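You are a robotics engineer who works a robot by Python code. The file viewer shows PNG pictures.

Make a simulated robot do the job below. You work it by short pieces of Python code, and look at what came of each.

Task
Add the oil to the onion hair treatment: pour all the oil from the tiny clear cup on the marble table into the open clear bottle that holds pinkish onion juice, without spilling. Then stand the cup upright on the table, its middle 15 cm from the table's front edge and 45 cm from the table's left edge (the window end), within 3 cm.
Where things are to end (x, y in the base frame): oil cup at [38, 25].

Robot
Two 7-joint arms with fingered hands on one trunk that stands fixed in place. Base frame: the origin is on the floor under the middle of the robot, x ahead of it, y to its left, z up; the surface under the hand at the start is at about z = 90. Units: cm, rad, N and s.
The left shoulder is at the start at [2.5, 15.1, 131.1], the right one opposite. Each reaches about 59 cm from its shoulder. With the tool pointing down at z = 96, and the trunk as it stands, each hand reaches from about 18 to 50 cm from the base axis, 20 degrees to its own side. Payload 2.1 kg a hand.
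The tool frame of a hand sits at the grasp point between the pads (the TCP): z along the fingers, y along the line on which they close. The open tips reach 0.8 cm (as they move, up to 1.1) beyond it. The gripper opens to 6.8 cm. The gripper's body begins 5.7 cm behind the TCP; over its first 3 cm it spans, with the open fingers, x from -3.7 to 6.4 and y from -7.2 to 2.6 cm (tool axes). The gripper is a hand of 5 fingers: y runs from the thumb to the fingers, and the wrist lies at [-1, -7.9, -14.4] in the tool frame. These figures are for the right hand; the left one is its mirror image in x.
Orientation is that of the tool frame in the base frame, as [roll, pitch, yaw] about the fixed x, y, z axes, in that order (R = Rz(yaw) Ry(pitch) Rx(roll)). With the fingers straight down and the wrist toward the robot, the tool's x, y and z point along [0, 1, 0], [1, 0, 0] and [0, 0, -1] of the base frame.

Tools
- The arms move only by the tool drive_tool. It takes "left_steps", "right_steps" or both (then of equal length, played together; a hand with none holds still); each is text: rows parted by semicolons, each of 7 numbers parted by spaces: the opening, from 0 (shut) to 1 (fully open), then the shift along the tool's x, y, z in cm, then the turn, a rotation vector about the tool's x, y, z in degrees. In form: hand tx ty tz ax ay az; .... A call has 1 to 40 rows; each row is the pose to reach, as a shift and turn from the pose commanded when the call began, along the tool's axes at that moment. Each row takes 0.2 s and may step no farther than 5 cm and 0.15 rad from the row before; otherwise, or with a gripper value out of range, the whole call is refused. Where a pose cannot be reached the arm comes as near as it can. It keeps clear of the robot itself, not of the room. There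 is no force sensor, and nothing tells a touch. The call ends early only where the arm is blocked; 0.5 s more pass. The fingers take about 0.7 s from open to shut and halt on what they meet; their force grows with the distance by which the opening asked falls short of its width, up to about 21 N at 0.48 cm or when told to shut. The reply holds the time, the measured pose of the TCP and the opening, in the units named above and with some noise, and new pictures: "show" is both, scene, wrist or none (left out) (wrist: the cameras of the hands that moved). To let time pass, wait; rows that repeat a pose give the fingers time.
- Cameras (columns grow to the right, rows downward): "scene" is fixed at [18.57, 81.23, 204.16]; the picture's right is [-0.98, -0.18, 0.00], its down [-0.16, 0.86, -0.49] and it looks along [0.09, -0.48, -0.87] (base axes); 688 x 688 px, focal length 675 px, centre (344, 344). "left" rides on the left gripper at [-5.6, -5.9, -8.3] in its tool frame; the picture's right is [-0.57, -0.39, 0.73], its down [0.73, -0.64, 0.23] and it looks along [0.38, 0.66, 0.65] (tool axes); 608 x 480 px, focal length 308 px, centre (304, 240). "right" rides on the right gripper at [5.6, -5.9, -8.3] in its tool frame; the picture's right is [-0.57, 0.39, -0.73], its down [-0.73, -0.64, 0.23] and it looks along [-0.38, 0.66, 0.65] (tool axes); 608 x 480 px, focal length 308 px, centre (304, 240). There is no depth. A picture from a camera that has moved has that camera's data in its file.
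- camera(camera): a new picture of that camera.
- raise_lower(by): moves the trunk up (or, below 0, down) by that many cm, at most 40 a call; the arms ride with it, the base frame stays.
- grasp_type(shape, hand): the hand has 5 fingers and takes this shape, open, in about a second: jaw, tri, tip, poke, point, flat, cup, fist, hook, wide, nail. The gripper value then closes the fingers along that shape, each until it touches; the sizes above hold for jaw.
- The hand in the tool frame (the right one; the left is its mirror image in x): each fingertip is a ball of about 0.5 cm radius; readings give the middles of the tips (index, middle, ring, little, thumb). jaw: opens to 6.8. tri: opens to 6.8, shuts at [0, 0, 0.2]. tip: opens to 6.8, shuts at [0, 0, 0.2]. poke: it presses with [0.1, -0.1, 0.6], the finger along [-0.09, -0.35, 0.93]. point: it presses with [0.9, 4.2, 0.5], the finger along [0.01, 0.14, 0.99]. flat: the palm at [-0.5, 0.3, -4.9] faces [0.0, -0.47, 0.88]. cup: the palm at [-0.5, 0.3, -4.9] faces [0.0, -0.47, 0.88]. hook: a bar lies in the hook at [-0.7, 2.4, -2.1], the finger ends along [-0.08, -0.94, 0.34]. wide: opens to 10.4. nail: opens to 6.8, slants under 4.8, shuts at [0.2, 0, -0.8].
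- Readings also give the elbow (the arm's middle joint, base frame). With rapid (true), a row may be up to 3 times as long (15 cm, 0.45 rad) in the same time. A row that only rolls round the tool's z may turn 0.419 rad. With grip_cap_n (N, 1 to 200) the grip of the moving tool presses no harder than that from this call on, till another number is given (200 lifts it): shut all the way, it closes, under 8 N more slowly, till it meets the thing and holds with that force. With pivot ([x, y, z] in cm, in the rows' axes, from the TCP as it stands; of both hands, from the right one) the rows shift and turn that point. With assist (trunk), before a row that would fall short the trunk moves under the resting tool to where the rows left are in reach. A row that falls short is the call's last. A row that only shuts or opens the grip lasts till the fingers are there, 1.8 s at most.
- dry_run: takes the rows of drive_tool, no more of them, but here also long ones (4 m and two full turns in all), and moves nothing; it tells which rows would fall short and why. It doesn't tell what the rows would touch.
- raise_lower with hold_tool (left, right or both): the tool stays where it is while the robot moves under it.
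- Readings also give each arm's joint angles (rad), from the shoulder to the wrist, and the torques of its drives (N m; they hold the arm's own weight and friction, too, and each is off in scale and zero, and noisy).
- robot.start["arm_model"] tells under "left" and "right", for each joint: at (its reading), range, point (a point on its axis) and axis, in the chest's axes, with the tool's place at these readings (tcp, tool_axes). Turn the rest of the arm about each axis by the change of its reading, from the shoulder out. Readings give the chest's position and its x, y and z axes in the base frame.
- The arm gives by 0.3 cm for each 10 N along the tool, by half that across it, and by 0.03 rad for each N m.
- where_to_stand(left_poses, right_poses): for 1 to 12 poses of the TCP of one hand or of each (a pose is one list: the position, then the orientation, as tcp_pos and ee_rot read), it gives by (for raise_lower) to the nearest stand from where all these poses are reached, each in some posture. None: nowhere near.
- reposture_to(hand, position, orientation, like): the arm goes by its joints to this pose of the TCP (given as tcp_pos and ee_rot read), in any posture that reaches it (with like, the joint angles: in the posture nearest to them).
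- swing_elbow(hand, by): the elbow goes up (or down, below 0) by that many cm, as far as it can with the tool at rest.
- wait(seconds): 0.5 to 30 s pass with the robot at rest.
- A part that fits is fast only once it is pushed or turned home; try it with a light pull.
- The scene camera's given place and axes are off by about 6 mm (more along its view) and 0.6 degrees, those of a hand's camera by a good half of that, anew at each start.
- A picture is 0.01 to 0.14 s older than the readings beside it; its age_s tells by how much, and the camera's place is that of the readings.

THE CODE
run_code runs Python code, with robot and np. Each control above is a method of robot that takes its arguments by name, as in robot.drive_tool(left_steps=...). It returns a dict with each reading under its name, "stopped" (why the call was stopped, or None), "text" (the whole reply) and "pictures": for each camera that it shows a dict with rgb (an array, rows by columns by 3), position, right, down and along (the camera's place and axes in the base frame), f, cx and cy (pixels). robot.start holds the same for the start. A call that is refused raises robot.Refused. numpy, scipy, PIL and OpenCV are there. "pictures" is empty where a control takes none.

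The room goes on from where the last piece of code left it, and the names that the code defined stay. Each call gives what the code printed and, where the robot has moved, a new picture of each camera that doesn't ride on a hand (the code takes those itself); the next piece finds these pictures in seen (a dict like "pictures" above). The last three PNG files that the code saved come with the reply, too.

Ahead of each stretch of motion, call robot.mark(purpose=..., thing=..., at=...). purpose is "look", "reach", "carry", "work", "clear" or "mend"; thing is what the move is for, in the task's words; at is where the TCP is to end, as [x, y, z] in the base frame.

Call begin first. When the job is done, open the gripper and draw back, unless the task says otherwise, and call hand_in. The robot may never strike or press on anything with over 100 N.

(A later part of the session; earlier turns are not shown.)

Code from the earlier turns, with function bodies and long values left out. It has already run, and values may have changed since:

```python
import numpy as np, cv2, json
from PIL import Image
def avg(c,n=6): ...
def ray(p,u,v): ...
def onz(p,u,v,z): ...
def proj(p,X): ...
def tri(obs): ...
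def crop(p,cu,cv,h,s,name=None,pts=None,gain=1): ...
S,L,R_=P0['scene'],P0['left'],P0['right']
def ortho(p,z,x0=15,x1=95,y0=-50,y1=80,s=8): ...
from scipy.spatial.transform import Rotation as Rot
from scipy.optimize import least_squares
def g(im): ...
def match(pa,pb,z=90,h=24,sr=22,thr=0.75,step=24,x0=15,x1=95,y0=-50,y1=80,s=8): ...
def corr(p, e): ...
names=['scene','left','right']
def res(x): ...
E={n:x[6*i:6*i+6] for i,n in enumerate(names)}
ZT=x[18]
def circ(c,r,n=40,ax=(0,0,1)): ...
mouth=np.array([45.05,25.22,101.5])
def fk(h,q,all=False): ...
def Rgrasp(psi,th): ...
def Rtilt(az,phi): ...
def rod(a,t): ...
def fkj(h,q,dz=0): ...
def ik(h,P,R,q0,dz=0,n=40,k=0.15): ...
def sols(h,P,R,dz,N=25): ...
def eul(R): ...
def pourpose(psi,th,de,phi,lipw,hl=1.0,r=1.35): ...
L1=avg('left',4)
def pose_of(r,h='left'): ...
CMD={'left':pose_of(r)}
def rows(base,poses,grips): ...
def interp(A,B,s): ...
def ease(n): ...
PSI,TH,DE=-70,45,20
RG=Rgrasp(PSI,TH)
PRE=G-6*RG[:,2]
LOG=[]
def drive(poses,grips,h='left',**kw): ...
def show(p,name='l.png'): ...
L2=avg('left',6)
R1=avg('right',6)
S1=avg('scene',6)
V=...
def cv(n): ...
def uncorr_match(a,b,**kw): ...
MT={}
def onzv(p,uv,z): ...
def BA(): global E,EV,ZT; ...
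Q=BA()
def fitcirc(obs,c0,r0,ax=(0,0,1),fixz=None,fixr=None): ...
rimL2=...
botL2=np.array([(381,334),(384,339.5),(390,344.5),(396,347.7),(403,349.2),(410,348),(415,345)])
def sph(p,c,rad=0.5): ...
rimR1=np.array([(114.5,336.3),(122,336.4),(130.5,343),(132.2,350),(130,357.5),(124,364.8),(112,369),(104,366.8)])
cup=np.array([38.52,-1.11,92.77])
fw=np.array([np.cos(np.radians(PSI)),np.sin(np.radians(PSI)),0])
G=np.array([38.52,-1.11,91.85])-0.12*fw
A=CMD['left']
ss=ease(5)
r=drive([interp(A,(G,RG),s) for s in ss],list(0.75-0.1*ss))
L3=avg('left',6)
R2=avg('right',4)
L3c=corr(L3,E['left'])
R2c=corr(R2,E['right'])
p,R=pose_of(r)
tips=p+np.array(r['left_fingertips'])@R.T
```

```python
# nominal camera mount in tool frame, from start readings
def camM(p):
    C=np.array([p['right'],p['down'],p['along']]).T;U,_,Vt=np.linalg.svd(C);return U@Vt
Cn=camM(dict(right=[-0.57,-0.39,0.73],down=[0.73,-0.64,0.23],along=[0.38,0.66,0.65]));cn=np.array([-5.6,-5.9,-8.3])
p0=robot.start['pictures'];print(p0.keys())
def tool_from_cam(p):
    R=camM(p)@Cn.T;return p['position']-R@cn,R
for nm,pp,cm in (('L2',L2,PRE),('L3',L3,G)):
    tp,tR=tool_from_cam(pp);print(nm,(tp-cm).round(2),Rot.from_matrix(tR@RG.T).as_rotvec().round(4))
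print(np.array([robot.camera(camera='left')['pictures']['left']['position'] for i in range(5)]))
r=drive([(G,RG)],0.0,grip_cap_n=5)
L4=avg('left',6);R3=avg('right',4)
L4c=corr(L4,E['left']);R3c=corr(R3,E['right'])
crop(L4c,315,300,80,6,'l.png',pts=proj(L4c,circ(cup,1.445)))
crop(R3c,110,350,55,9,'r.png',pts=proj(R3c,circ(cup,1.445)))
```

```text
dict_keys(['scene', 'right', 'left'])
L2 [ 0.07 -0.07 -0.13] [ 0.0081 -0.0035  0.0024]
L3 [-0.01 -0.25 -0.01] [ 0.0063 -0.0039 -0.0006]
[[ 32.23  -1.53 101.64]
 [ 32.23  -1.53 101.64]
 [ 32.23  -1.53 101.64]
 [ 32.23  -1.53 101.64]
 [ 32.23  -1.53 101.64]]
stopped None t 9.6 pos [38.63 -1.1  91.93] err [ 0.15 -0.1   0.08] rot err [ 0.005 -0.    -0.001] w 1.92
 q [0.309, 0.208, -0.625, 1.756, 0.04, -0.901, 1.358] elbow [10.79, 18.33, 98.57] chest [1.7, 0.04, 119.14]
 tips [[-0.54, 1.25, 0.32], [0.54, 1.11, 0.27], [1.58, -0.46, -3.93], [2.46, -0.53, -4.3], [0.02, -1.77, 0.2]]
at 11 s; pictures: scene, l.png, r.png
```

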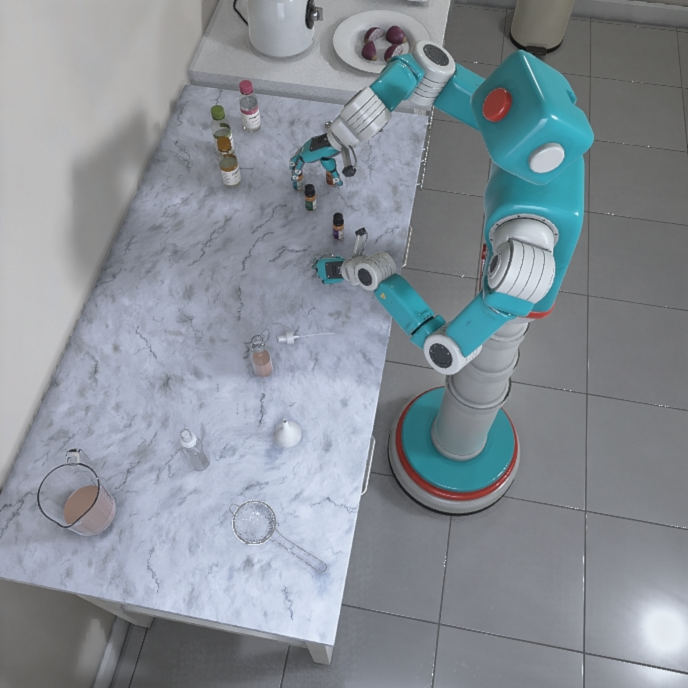

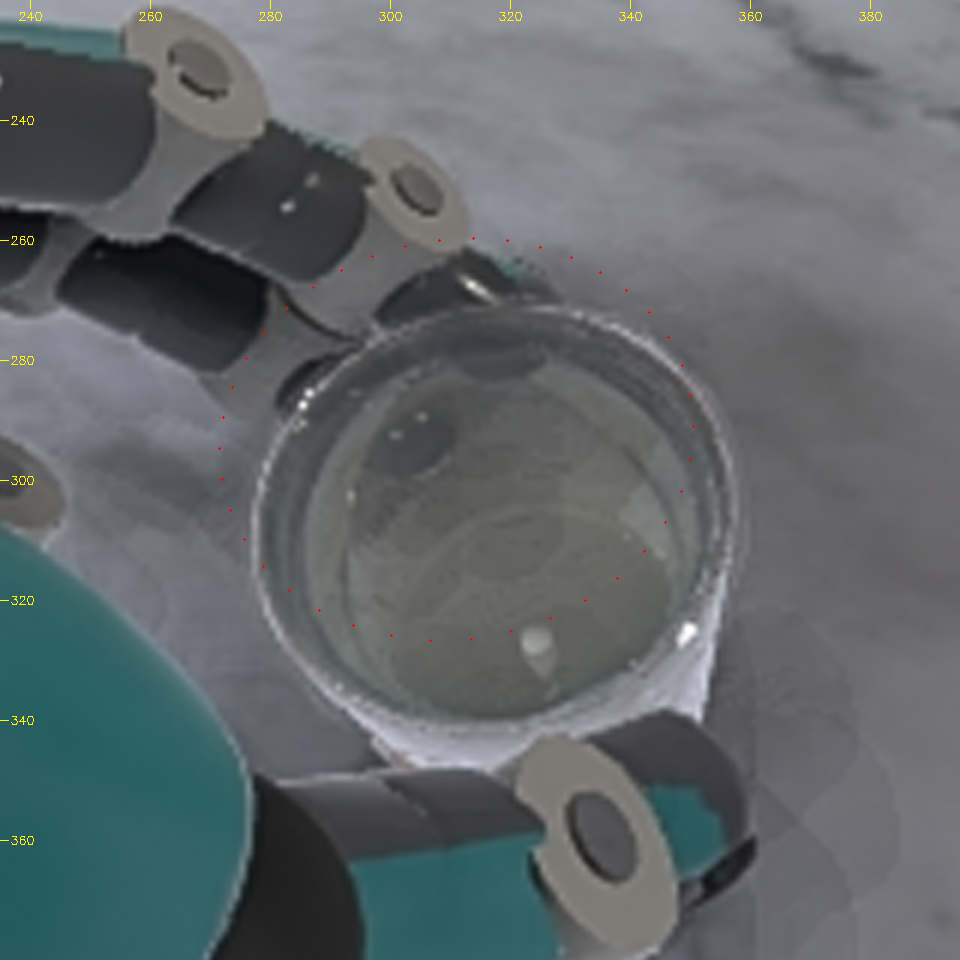

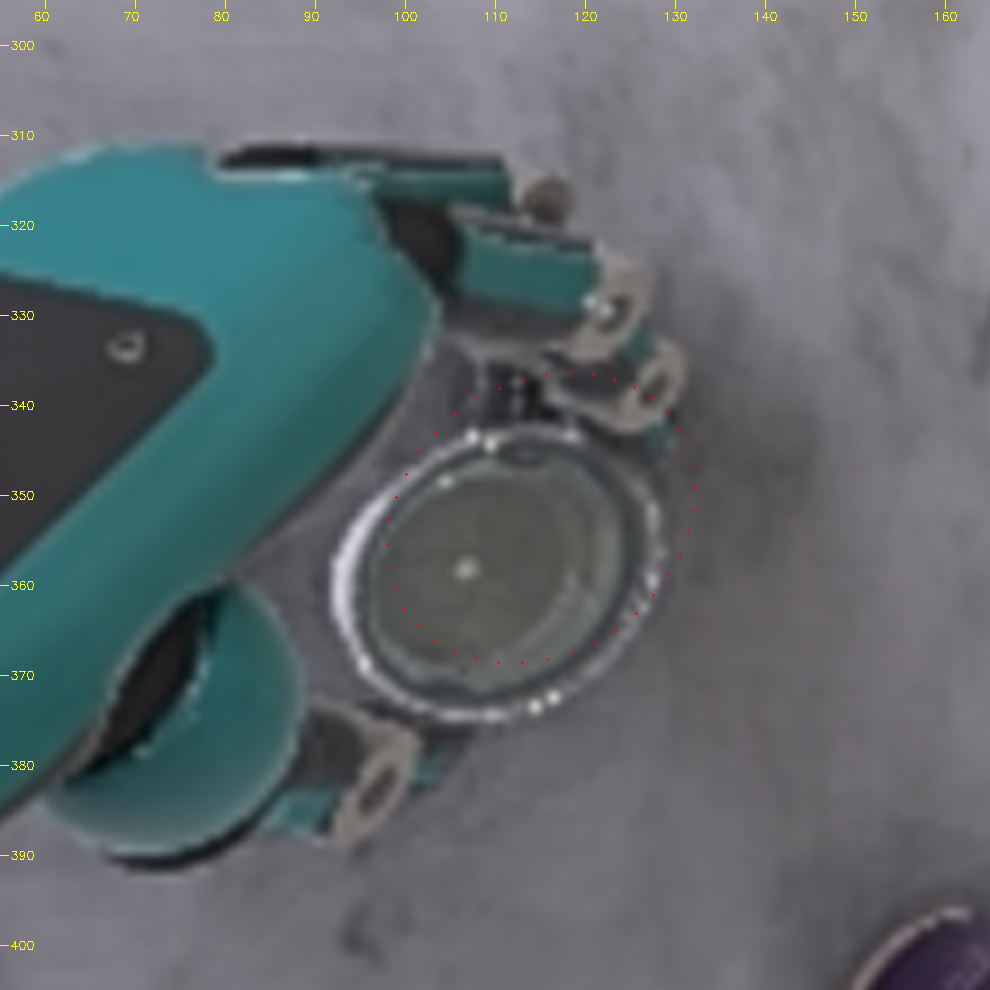

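```python
L4b=avg('left',10);L4c=corr(L4b,E['left'])
crop(L4c,318,310,48,11,'l.png',gain=1.8)
crop(R3c,110,358,25,20,'r.png',gain=1.5)
crop(L3c,314,300,48,11,'l3.png',gain=1.8)
```

```text
at 11 s; pictures: l.png, r.png, l3.png
```

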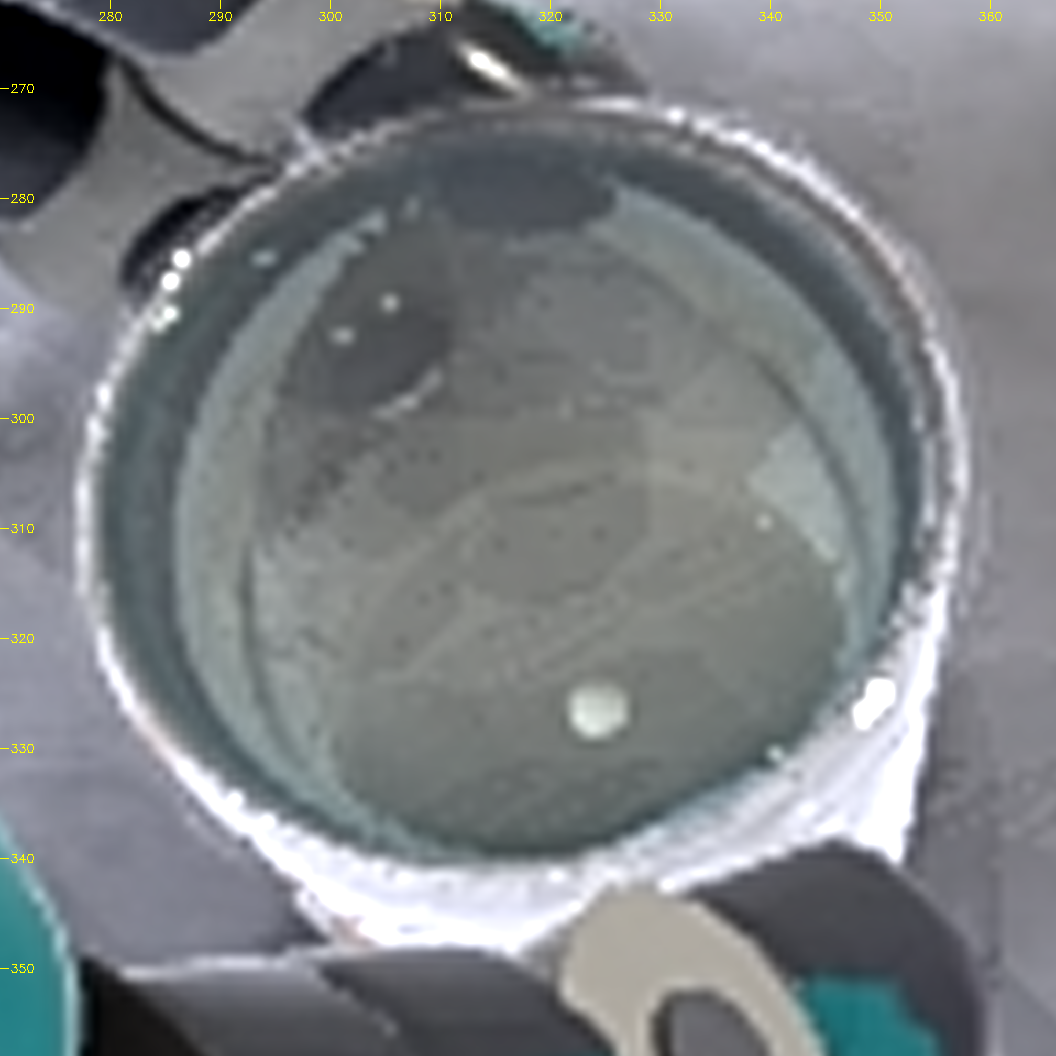

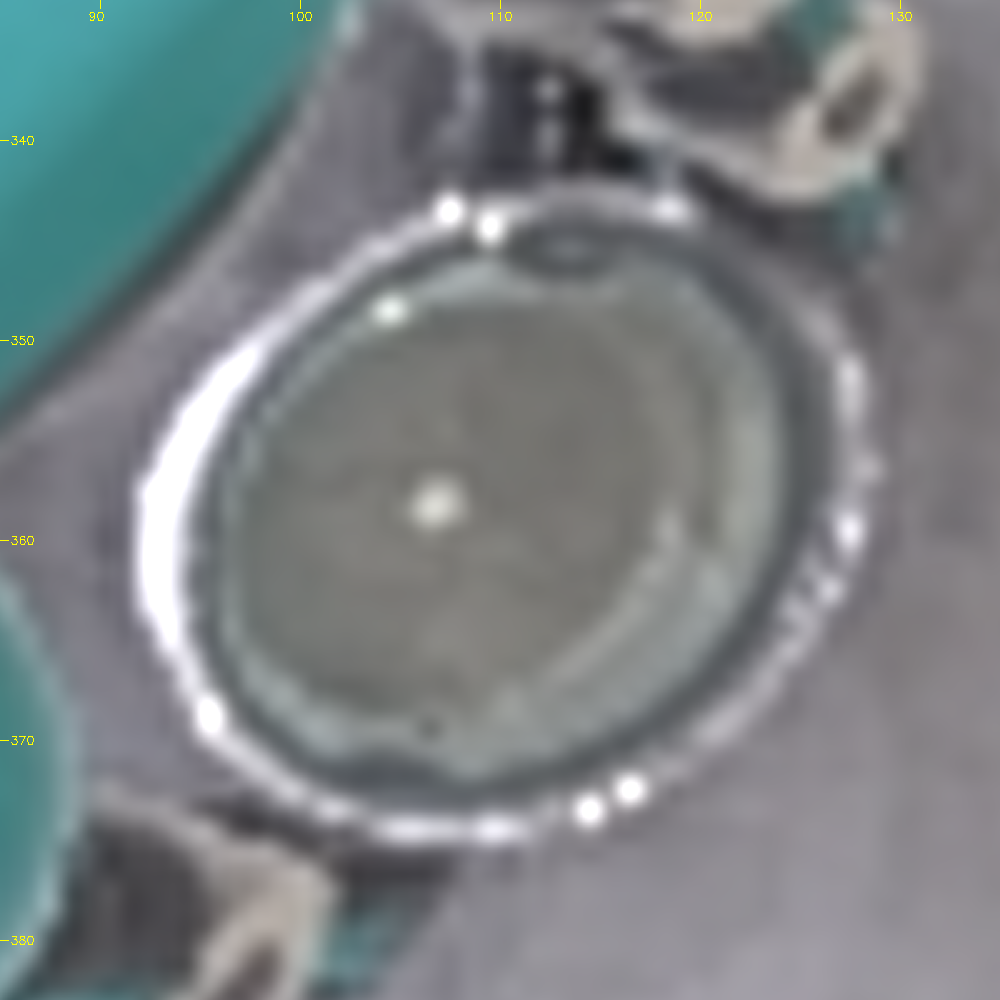

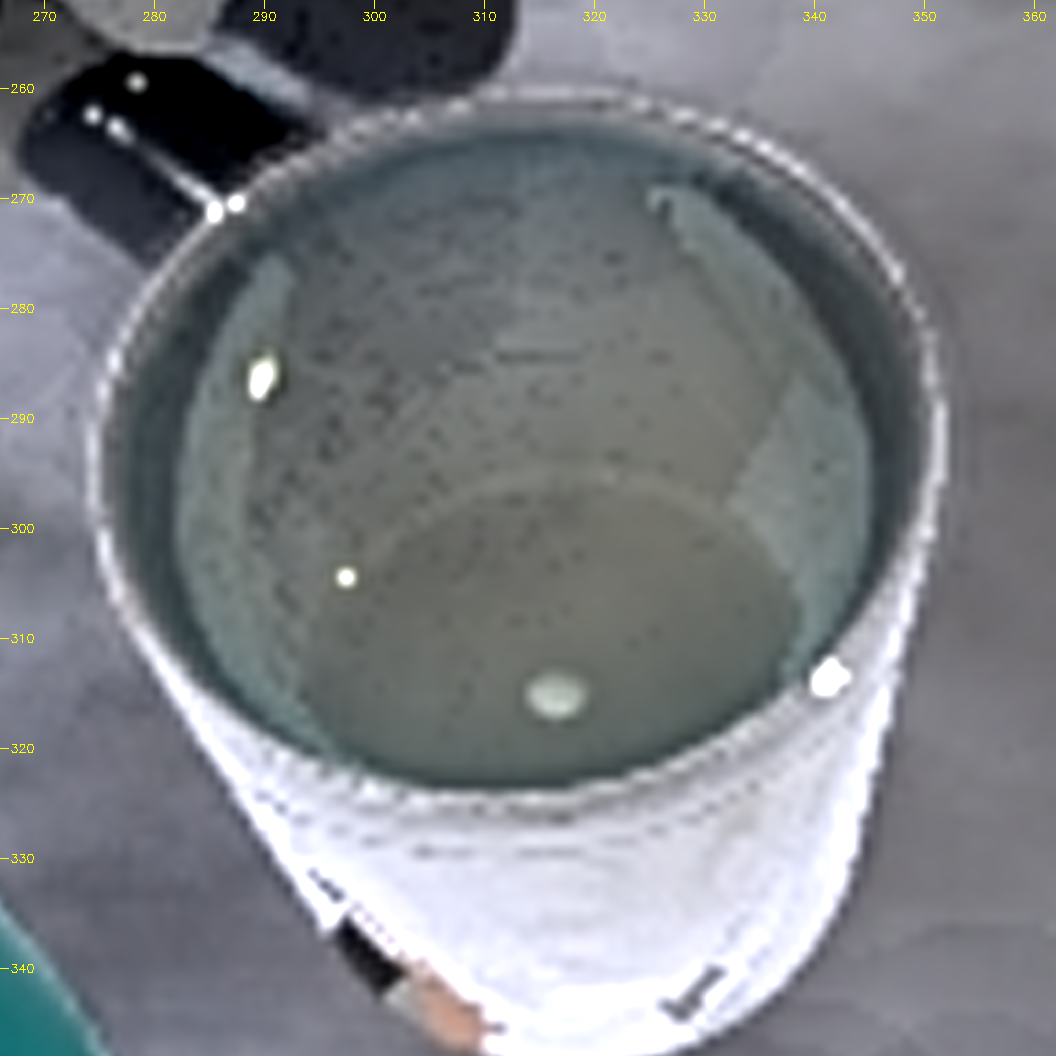

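```python
from scipy.ndimage import map_coordinates,gaussian_filter
def cres(p,pts,c,r,ax):
    C=proj(p,circ(c,r,720,ax));pts=np.array(pts,float)
    i=np.linalg.norm(C[None]-pts[:,None],axis=2).argmin(1);t=C[(i+1)%720]-C[i-1];t/=np.linalg.norm(t,axis=1)[:,None]
    dd=pts-C[i];return t[:,0]*dd[:,1]-t[:,1]*dd[:,0]
def fit3(obs,c0,ax0,r):
    ax0=np.array(ax0,float);u=np.cross(ax0,[1,.1,0.01]);u/=np.linalg.norm(u);v=np.cross(ax0,u)
    f=lambda x:np.concatenate([cres(p,pts,x[:3],r,ax0+x[3]*u+x[4]*v) for p,pts in obs])
    s=least_squares(f,np.r_[c0,0,0],loss='soft_l1',f_scale=0.4);ax=ax0+s.x[3]*u+s.x[4]*v
    return s.x[:3],ax/np.linalg.norm(ax),s.fun
rimL4=[(277.3,307),(279.3,297.5),(284.5,289),(297.5,276.7),(310,272.3),(323,271),(331.5,272.2),(340,275.7),(349,283.5),(355,293.5),(357.4,305),(355.5,316),(349.5,326.3),(291.2,335.2),(285,330),(280,322.5),(277.8,315),(303,340.7),(320.5,341.8)]
rimR3=[(107.5,343.5),(113,342.7),(118.4,343.3),(125.7,348.5),(127.5,352),(128.2,356.5),(127.4,359.4),(126.4,362.5),(121,369.3),(116.5,372.5),(114.4,373.5),(109.7,374.5),(105.5,374.4),(101.5,373.5),(95.4,368.9),(101,347.7)]
rimL3=[(274.5,293),(276.2,284.7),(285.5,271),(298,263.7),(317,260.3),(333.5,264.2),(347.5,276.8),(351.3,292),(349,303),(341.4,313.5),(275.3,302),(278,309),(300,324),(315,324.8)]
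for nm,obs in (('L3',[(L3c,rimL3)]),('L4',[(L4c,rimL4)]),('R3',[(R3c,rimR3)]),('both',[(L4c,rimL4),(R3c,rimR3)])):
    c,ax,f=fit3(obs,cup,[0,0,1],1.42);print(nm,c.round(2),ax.round(3),np.degrees(np.arccos(ax[2])).round(1),f.std().round(2))
```

```text
L3 [38.57 -1.21 92.71] [ 0.008 -0.006  1.   ] 0.6 0.16
L4 [37.95 -1.28 92.75] [-0.013  0.044  0.999] 2.7 0.23
R3 [37.98 -1.31 92.29] [-0.014  0.114  0.993] 6.6 0.14
both [37.97 -1.28 92.7 ] [-0.024  0.038  0.999] 2.6 0.46
at 11 s; pictures: none, as the robot has not moved
```

```python
arc=[(297.5,304.5),(305,298.5),(312,295.5),(319,294.5),(326,295.7),(332,298.5),(338,305)]
c3=np.array([38.57,-1.21])
s=least_squares(lambda x:cres(L3c,arc,[*c3,x[0]],x[1],[0,0,1]),[90.7,1.0]);print(s.x,s.fun.round(1))
bot3=[(343.5,329),(341,335.5),(336,342),(328,347),(319,349),(310,347.7)]
s=least_squares(lambda x:cres(L3c,bot3,[*c3,x[0]],x[1],[0,0,1]),[90.2,1.0]);print(s.x,s.fun.round(1))
c4,ax4,_=fit3([(L4c,rimL4)],cup,[0,0,1],1.42)
arc4=[(302,320),(307,311.5),(313,306.7),(325,304),(332,305.3),(339.5,309.5),(345.5,314)]
s=least_squares(lambda x:cres(L4c,arc4,c4-ax4*x[0],x[1],[0,0,1]),[2,1.0]);print(s.x,s.fun.round(1))
arc5=[(294,298),(292.5,311),(292.7,320),(295.5,329),(329,285.5),(338,294),(343,301),(347,309)]
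s=least_squares(lambda x:cres(L4c,arc5,c4-ax4*x[0],x[1],[0,0,1]),[1,1.0]);print(s.x,s.fun.round(1))
print(tri([(Q['S0'],257.2,339.9),(Q['L0'],421.1,192.3),(Q['L1'],364.2,153.3)]))
```

```text
[90.867115    0.99734149] [-0.1 -0.4 -0.1  0.2  0.2  0.3 -0.1]
[90.08938155  1.07716267] [ 0.1 -0.1 -0.   0.   0.1 -0. ]
[1.8770308  1.04954928] [-2.7 -0.9  0.3  1.   0.9  0.4  1.2]
[0.41782714 1.01756519] [ 0.9 -2.1 -0.8  1.8  2.1 -1.  -1.3  0.6]
(array([ 45.09719077,  24.94945035, 101.53899766]), [array([0.1, 0.2]), array([0.1, 0.1]), array([-0.2, -0.5])])
at 11 s; pictures: none, as the robot has not moved
```

```python
ps,Rs=pose_of(robot.start);pl=robot.start['pictures']['left']
Cn=Rs.T@camM(pl);cn=Rs.T@(pl['position']-ps);print(cn.round(3),Cn.T.round(4))
for nm,pp,rr in (('L2',L2,LOG[0]),('L3',L3,LOG[1]),('L4',L4b,LOG[2])):
    tp,tR=tool_from_cam(pp);p,R=pose_of(rr);print(nm,tp.round(2),p,Rot.from_matrix(tR@R.T).as_rotvec().round(4))
def cam_at(pose):
    p,R=pose;C=R@Cn
    return corr(dict(position=p+R@cn,right=C[:,0],down=C[:,1],along=C[:,2],f=L['f'],cx=304.,cy=240.),E['left'])
tp,tR=tool_from_cam(L4b)
ct=tR.T@(c4-tp);at=tR.T@ax4;print('cup in tool',ct.round(2),at.round(3))
# pour onset
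g_=np.random.default_rng(1).uniform([-1.35,-1.35,-2.45],[1.35,1.35,0],(400000,3));vol=2.7*2.7*2.45/len(g_)
g_=g_[np.hypot(g_[:,0],g_[:,1])<1.33+g_[:,2]*(0.38/2.45)]
print('oil ml',(g_[:,2]<-1.85).sum()*vol,'full',len(g_)*vol)
for phi in range(40,86,5):
    a=np.radians(phi);print(phi,round(((-(g_[:,0]-1.33)*np.sin(a)+g_[:,2]*np.cos(a))<0).sum()*vol,2),end='; ')
mouth=np.array([45.1,24.95,101.54])
def align(a,b):
    v=np.cross(a,b);return Rot.from_rotvec(v/np.linalg.norm(v)*np.arctan2(np.linalg.norm(v),a@b)).as_matrix()
AZ=-90;dvec=np.array([0,-1.,0])
def ppose(phi,lipw):
    RU=align(RG@at,np.array([0,0,1.]))@RG
    lt=ct+RU.T@dvec*1.40
    R=Rtilt(AZ,phi)@RU
    return lipw-R@lt,R
print()
tt=np.array(LOG[-1]['left_fingertips'])
for phi,off in ((20,[0,2,3]),(40,[0,1.2,2]),(55,[0,.35,.8]),(70,[0,.35,.5]),(90,[0,.3,.4]),(120,[0,.2,.5])):
    P=ppose(phi,mouth+off);c=cam_at(P)
    print(phi,'tcp',P[0].round(1),'cam-mouth',(c['position']-mouth).round(1),'mouth px',proj(c,mouth).round(0),'lip px',proj(c,mouth+off).round(0))
    print('    tips-mouth',(P[0]+tt@P[1].T-mouth).round(1).tolist())
```

```text
[-5.609 -5.842 -8.195] [[-0.5673 -0.3848  0.7281]
 [ 0.7319 -0.6409  0.2316]
 [ 0.3775  0.6642  0.6452]]
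L2 [37.    3.09 95.86] [37.12  3.12 95.84] [0.0036 0.0013 0.0007]
L3 [38.35 -1.22 91.88] [38.64 -1.14 91.93] [ 0.0019  0.0009 -0.0023]
L4 [38.34 -1.19 91.89] [38.63 -1.1  91.93] [ 0.0004  0.0008 -0.0021]
cup in tool [-0.57 -0.4  -0.64] [-0.67   0.004 -0.742]
oil ml 1.8699943500000002 full 10.106319273750001
40 4.94; 45 4.16; 50 3.3; 55 2.49; 60 1.77; 65 1.16; 70 0.66; 75 0.27; 80 0.02; 85 0.0; 
20 tcp [ 45.5  28.7 104.3] cam-mouth [-5.8 -0.7 12.1] mouth px [433. 317.] lip px [356. 298.]
    tips-mouth [[1.8, 3.5, 2.8], [1.4, 4.5, 2.4], [-1.4, 6.3, 5.6], [-1.7, 7.2, 5.6], [-1.2, 3.1, 2.3]]
40 tcp [ 45.5  27.9 103.9] cam-mouth [-5.8 -4.4  9.6] mouth px [418. 301.] lip px [356. 298.]
    tips-mouth [[1.8, 2.7, 2.3], [1.4, 3.7, 2.3], [-1.4, 4.4, 5.9], [-1.7, 5.2, 6.2], [-1.2, 2.5, 1.7]]
55 tcp [ 45.5  26.9 103.1] cam-mouth [-5.8 -7.1  6.7] mouth px [381. 298.] lip px [356. 298.]
    tips-mouth [[1.8, 1.7, 1.5], [1.4, 2.7, 1.7], [-1.4, 2.4, 5.4], [-1.7, 3.1, 5.9], [-1.2, 1.7, 0.9]]
70 tcp [ 45.5  26.6 103.2] cam-mouth [-5.8 -8.4  4.3] mouth px [373. 294.] lip px [356. 298.]
    tips-mouth [[1.8, 1.5, 1.5], [1.4, 2.4, 2.0], [-1.4, 1.1, 5.5], [-1.7, 1.7, 6.2], [-1.2, 1.6, 0.9]]
90 tcp [ 45.5  26.1 103.5] cam-mouth [-5.8 -9.2  1. ] mouth px [368. 292.] lip px [356. 298.]
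    tips-mouth [[1.8, 1.0, 1.8], [1.4, 1.7, 2.5], [-1.4, -0.7, 5.4], [-1.7, -0.4, 6.2], [-1.2, 1.3, 1.2]]
120 tcp [ 45.5  25.1 103.8] cam-mouth [-5.8 -8.3 -3.7] mouth px [366. 290.] lip px [356. 298.]
    tips-mouth [[1.8, 0.1, 2.1], [1.4, 0.4, 3.0], [-1.4, -3.1, 4.3], [-1.7, -3.3, 5.2], [-1.2, 0.7, 1.7]]
at 11 s; pictures: none, as the robot has not moved
```

```python
T=ppose(25,mouth+[0,1.8,2.8])
def bez(Ps,s):
    Ps=[np.array(p,float) for p in Ps]
    while len(Ps)>1: Ps=[a+(b-a)*s for a,b in zip(Ps,Ps[1:])]
    return Ps[0]
n=18;u=np.arange(1,n+1)/n;ss=0.25*u+0.75*(0.5-0.5*np.cos(np.pi*u))
path=[]
for s in ss:
    k=np.clip((s-0.5)/0.5,0,1);k=k*k*(3-2*k)
    path.append((bez([G,G+[0,0,10],[39,24,108],T[0]],s),interp((G,RG),T,k)[1]))
print(np.array([p for p,_ in path]).round(1).tolist())
robot.mark(purpose='carry',thing='oil cup to the bottle of onion juice',at=list(T[0]))
r=drive(path,0.0)
L5=avg('left',6);L5c=corr(L5,E['left']);show(L5)
tp,tR=tool_from_cam(L5);print(tp-T[0])
crop(L5c,370,305,100,5,'l2.png',pts=proj(L5c,np.vstack([circ(mouth,1.05),circ(tp+tR@ct,1.42,40,tR@at)])))
```

```text
[[38.5, -1.0, 92.4], [38.5, -0.8, 93.3], [38.5, -0.4, 94.5], [38.5, 0.4, 95.9], [38.6, 1.7, 97.4], [38.7, 3.6, 99.0], [38.9, 6.0, 100.6], [39.2, 8.9, 102.0], [39.5, 12.1, 103.2], [40.1, 15.3, 104.2], [40.7, 18.4, 104.8], [41.4, 21.2, 105.2], [42.2, 23.6, 105.3], [43.0, 25.4, 105.2], [43.8, 26.8, 105.0], [44.5, 27.7, 104.7], [45.1, 28.2, 104.4], [45.5, 28.5, 104.2]]
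stopped None t 14.6 pos [ 45.49  28.44 104.23] err [ 0.01 -0.06  0.02] rot err [-0.002  0.002  0.   ] w 1.83
 q [0.778, 0.855, -0.311, 1.482, 0.85, -1.15, 0.55] elbow [14.86, 30.95, 109.26] chest [1.74, 0.1, 119.15]
 tips [[-0.54, 1.25, 0.32], [0.61, 1.18, 0.31], [1.59, -0.37, -4.12], [2.42, -0.43, -4.56], [0.02, -1.77, 0.28]]
[-0.11077376 -0.12651207  0.0175994 ]
at 16 s; pictures: scene, l.png, l2.png
```

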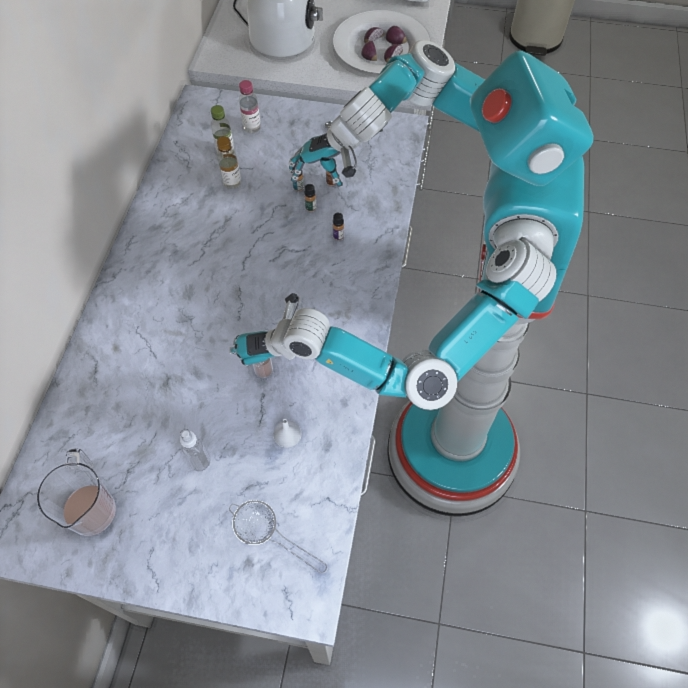

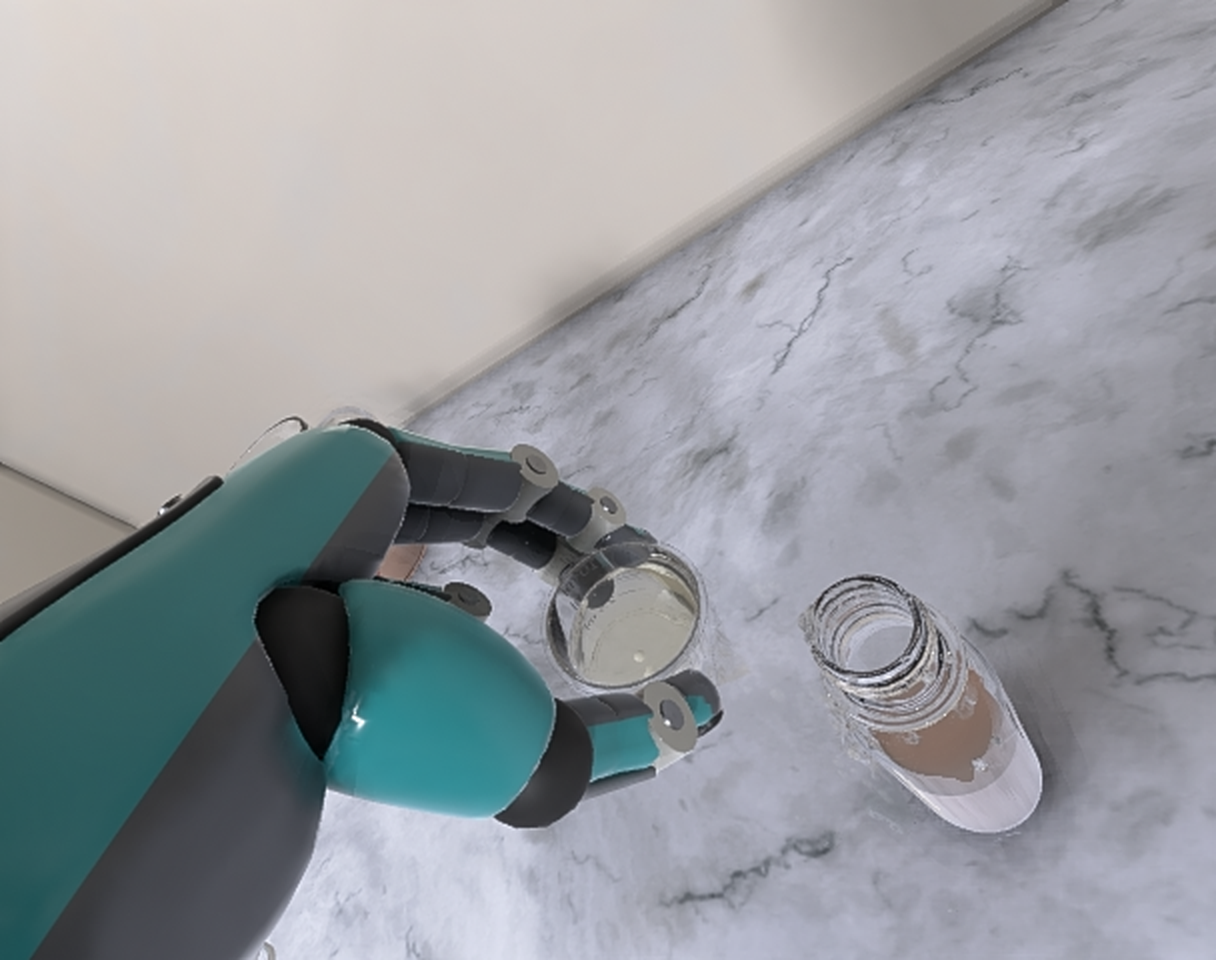

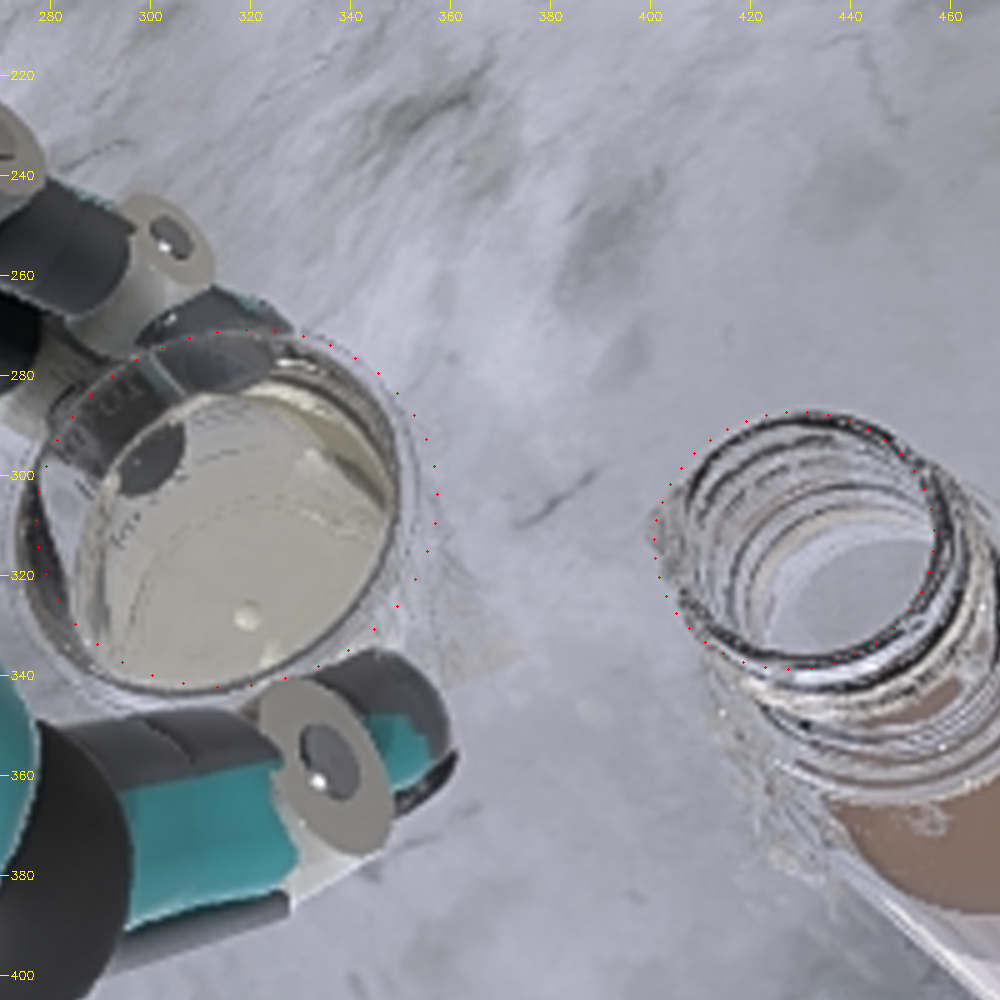

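```python
L5=avg('left',12);L5c=corr(L5,E['left'])
crop(L5c,316,308,48,11,'l.png',gain=1.5)
crop(L5c,435,318,44,12,'l2.png',gain=1.3)
```

```text
at 16 s; pictures: l.png, l2.png
```

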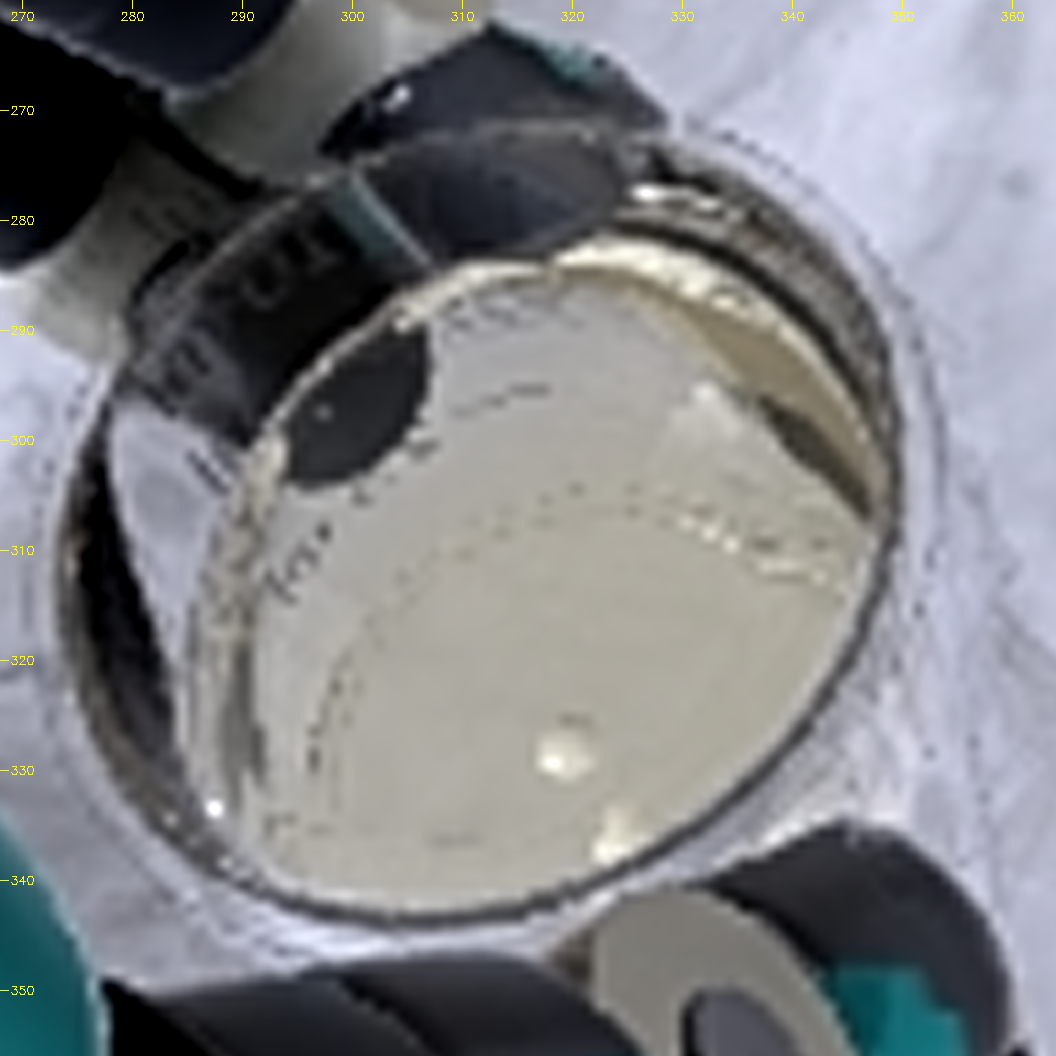

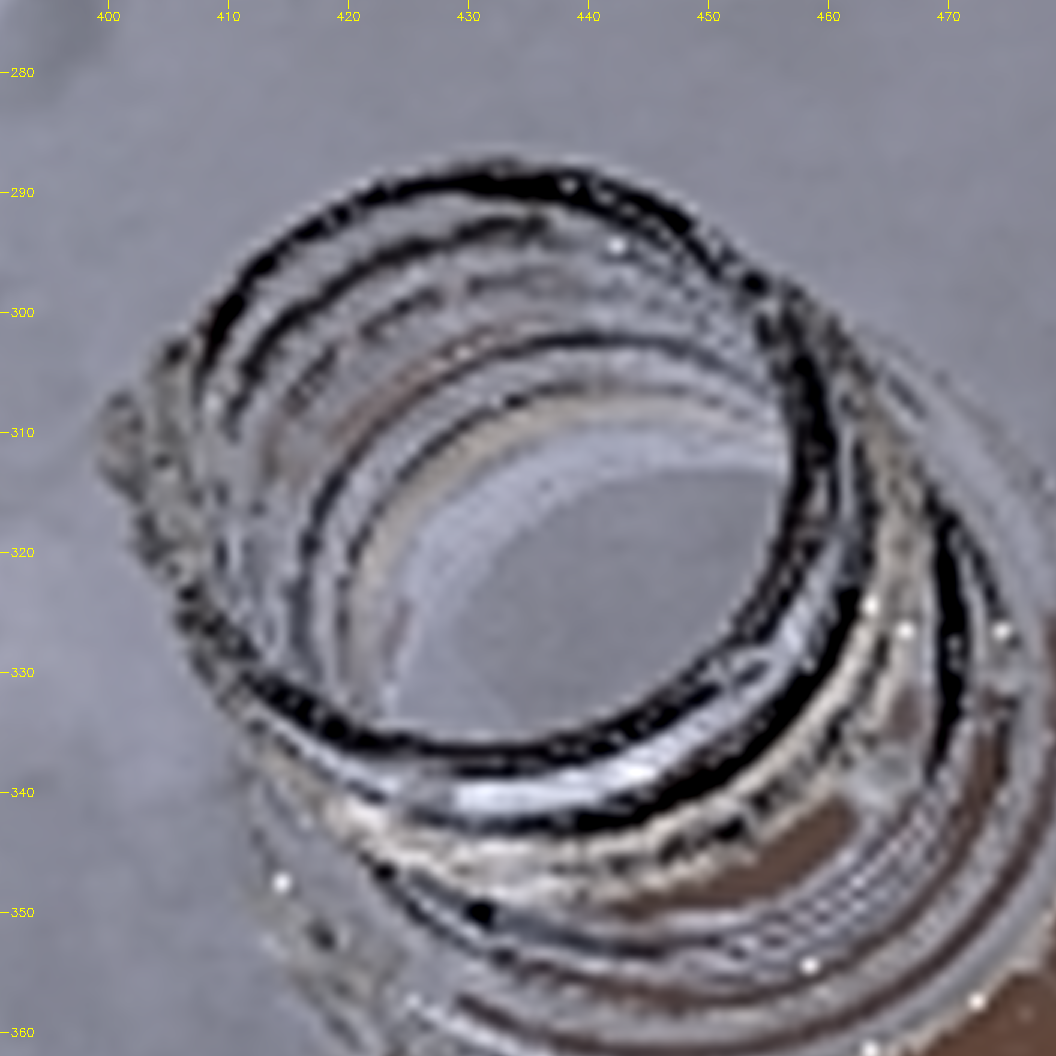

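```python
p1=robot.camera(camera='left')['pictures']['left']
crop(p1,430,345,100,5,'l.png',gain=1.6)
crop(L5c,430,345,100,5,'l2.png',gain=1.6)
S2=avg('scene',8)
Image.fromarray(np.hstack([crop(S1,262,356,40,8,gain=1.5),crop(S2,262,356,40,8,gain=1.5)])).save('s.png')
inner5=[(273,315),(275,302),(279.5,293),(297,277),(315,271),(335,276),(345,285.5),(350,300),(348,314),(340,327),(325,339),(307,343.5),(290,340.5),(278,330)]
for rr in (1.33,1.37,1.42):
    c,ax,f=fit3([(L5c,inner5)],tp+tR@ct,tR@at,rr);print(rr,c.round(2),ax.round(3),np.degrees(np.arccos(ax[2])).round(1),f.std().round(2),(tR.T@(c-tp)).round(2),(tR.T@ax).round(3))
```

```text
1.33 [ 44.64  27.8  105.53] [ 0.006 -0.282  0.959] 16.4 0.21 [-0.75 -0.67 -1.24] [-0.559  0.058 -0.827]
1.37 [ 44.81  27.94 105.29] [ 0.006 -0.282  0.959] 16.4 0.21 [-0.59 -0.51 -1.02] [-0.559  0.058 -0.827]
1.42 [ 45.01  28.12 105.01] [ 0.006 -0.282  0.959] 16.4 0.21 [-0.39 -0.31 -0.75] [-0.559  0.058 -0.827]
at 16 s; pictures: l.png, l2.png, s.png
```

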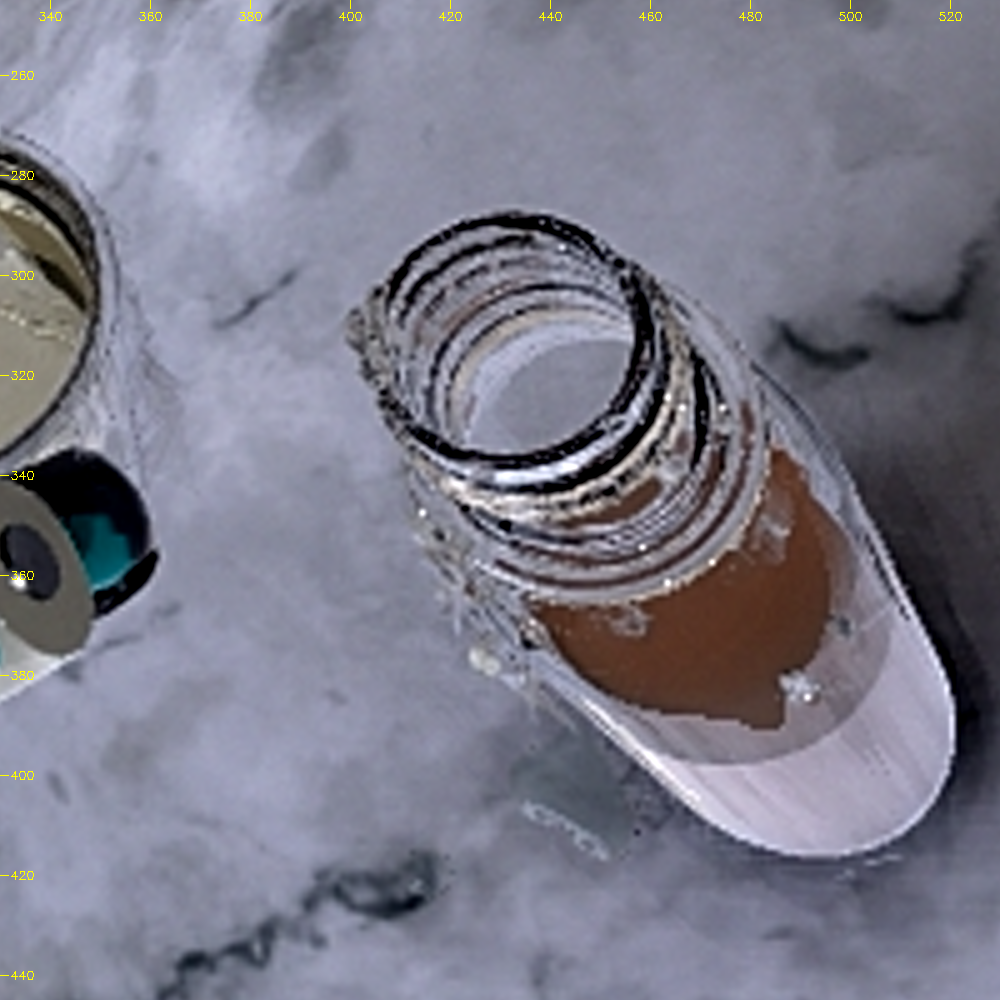

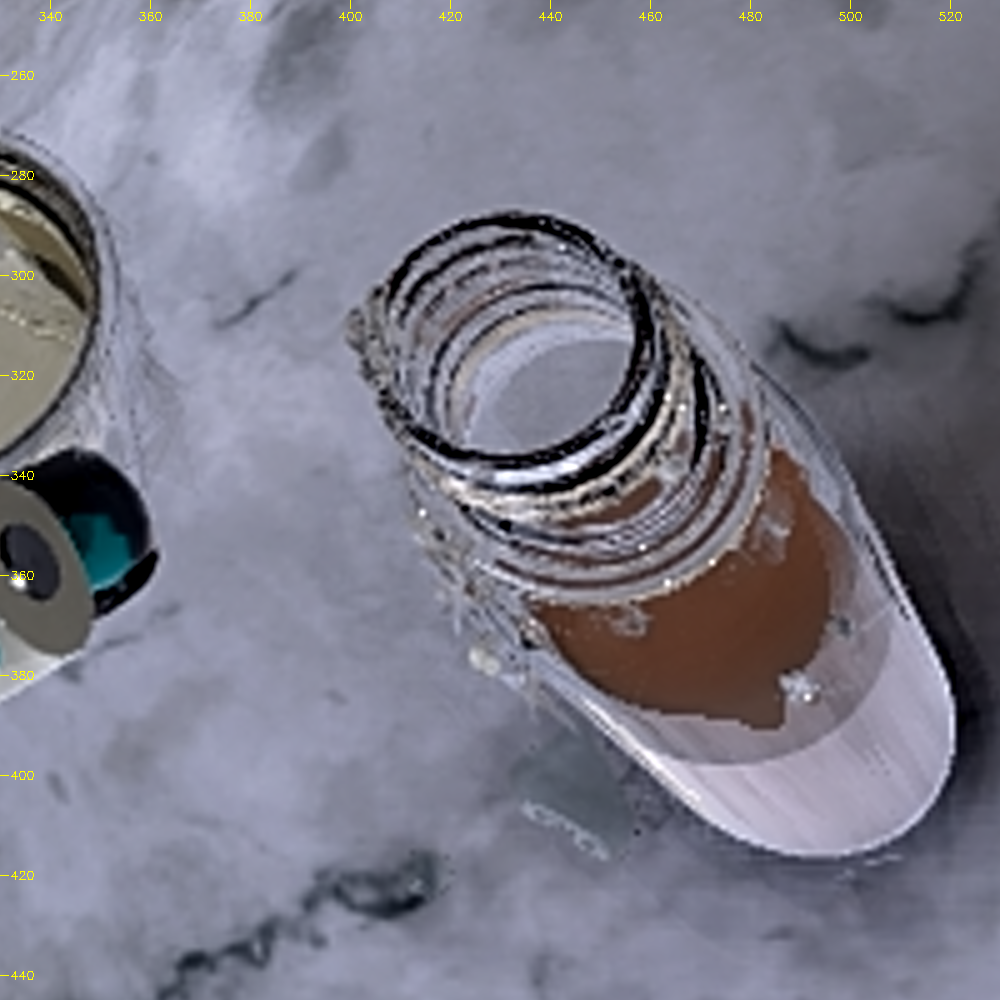

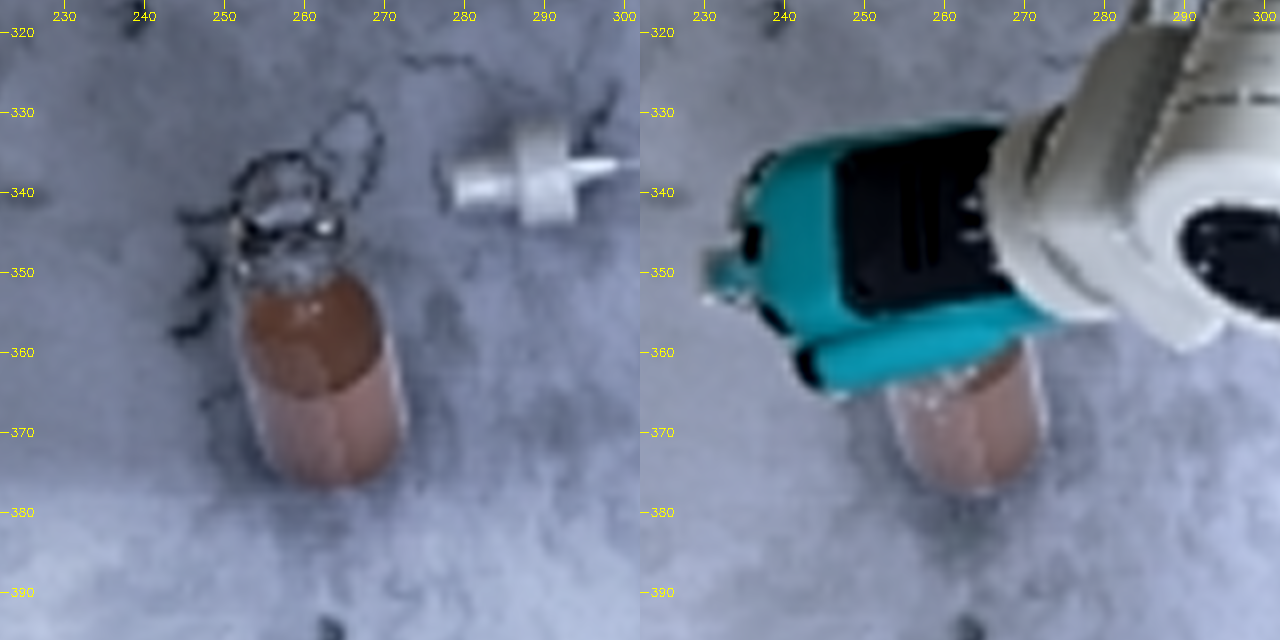

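```python
def hp(p,s=3,gn=5):
    a=np.array(p['rgb'],float);q=dict(p);q['rgb']=128+gn*(a-cv2.GaussianBlur(a,(0,0),s));return q
crop(hp(L5c),314,308,50,11,'l.png')
V['L5']=('left',L5)
for a,b in [('S0','L5'),('L1','L5'),('L0','L5'),('L2','L5')]:
    MT[a,b]=uncorr_match(a,b,thr=0.8);print(a,b,len(MT[a,b]))
Eold={k:v.copy() for k,v in E.items()}
Q=BA()
ring5=np.array([(408,304),(413,296),(422,290.5),(433,289),(445,291.5),(454,297.5),(458.5,308),(457.5,320),(450,330.5),(440,336),(430,337.3),(420,335),(411,329.5)])
for z in (101.3,101.54,101.8): print(fitcirc([(Q['L5'],ring5)],mouth,1.0,fixz=z))
c5=fitcirc([(Q['L5'],ring5)],mouth,1.0,fixz=101.54)[0]
print(tri([(Q['S0'],257.2,339.9),(Q['L0'],421.1,192.3),(Q['L1'],364.2,153.3),(Q['L5'],*proj(Q['L5'],c5[:3]))]))
print('blob',onz(Q['L5'],402,312,101.4),'puddle',[onz(Q['L5'],*u,ZT).round(1) for u in [(445,403),(432,397),(436,406),(451,417),(458,410),(443,391)]])
R4=avg('right',6)
a=ortho(Q['S0'],ZT,28,56,-10,36,20);b=ortho(corr(S2,E['scene']),ZT,28,56,-10,36,20)
Image.fromarray(np.vstack([a,b])).save('s.png');show(R4,'r.png')
```

```text
S0 L5 62
L1 L5 56
L0 L5 61
L2 L5 61
[[-0.5048 -0.5701  0.1686  0.0081 -0.0021 -0.0009]
 [ 0.0757 -0.3956 -0.2871  0.004   0.0002  0.001 ]
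 [ 0.0329 -0.0235  0.5071 -0.0028 -0.0005 -0.0041]] 90.14475607795826 0.1480928277159895
[[-0.0115 -0.0351  0.0175  0.0004  0.0001  0.0009]
 [ 0.1727  0.0286 -0.0418 -0.0004 -0.0009 -0.0004]
 [ 0.0005 -0.0051 -0.0058  0.0001  0.0013 -0.0005]
 [-0.0188  0.0123 -0.013  -0.0004  0.0003  0.0006]
 [ 0.0203 -0.0132  0.0177  0.0001 -0.0004 -0.0012]
 [-0.0344  0.0018  0.017   0.0003 -0.0003  0.0002]]
[0.223 0.159 0.217 0.001 0.001 0.001 0.07  0.133 0.207 0.001 0.001 0.001 0.09  0.144 0.188 0.002 0.001 0.002 0.157]
(array([ 45.421,  24.947, 101.3  ,   1.009]), array([-0.5,  0.2,  0.1, -0.4, -0.2,  0.6,  0.1, -0.1, -0.2, -0.2, -0.1, -0.1,  0.7, -0. ]))
(array([ 45.302,  24.912, 101.54 ,   0.988]), array([-0.5,  0.2,  0.1, -0.4, -0.2,  0.6,  0.1, -0.1, -0.2, -0.2, -0.1, -0.1,  0.7, -0. ]))
(array([ 45.173,  24.875, 101.8  ,   0.966]), array([-0.5,  0.2,  0.1, -0.4, -0.2,  0.6,  0.1, -0.1, -0.2, -0.2, -0.1, -0.1,  0.7,  0. ]))
(array([ 45.31490675,  24.9202886 , 101.48860189]), [array([0. , 0.2]), array([0.1, 0.1]), array([-0.2, -0.5]), array([0.1, 0.3])])
blob [ 45.76346897  26.00463114 101.4       ] puddle [array([44.8, 27.7, 90.1]), array([45.3, 28.4, 90.1]), array([44.8, 28.3, 90.1]), array([44. , 27.6, 90.1]), array([44.3, 27.1, 90.1]), array([45.5, 27.6, 90.1])]
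at 16 s; pictures: l.png, s.png, r.png
```

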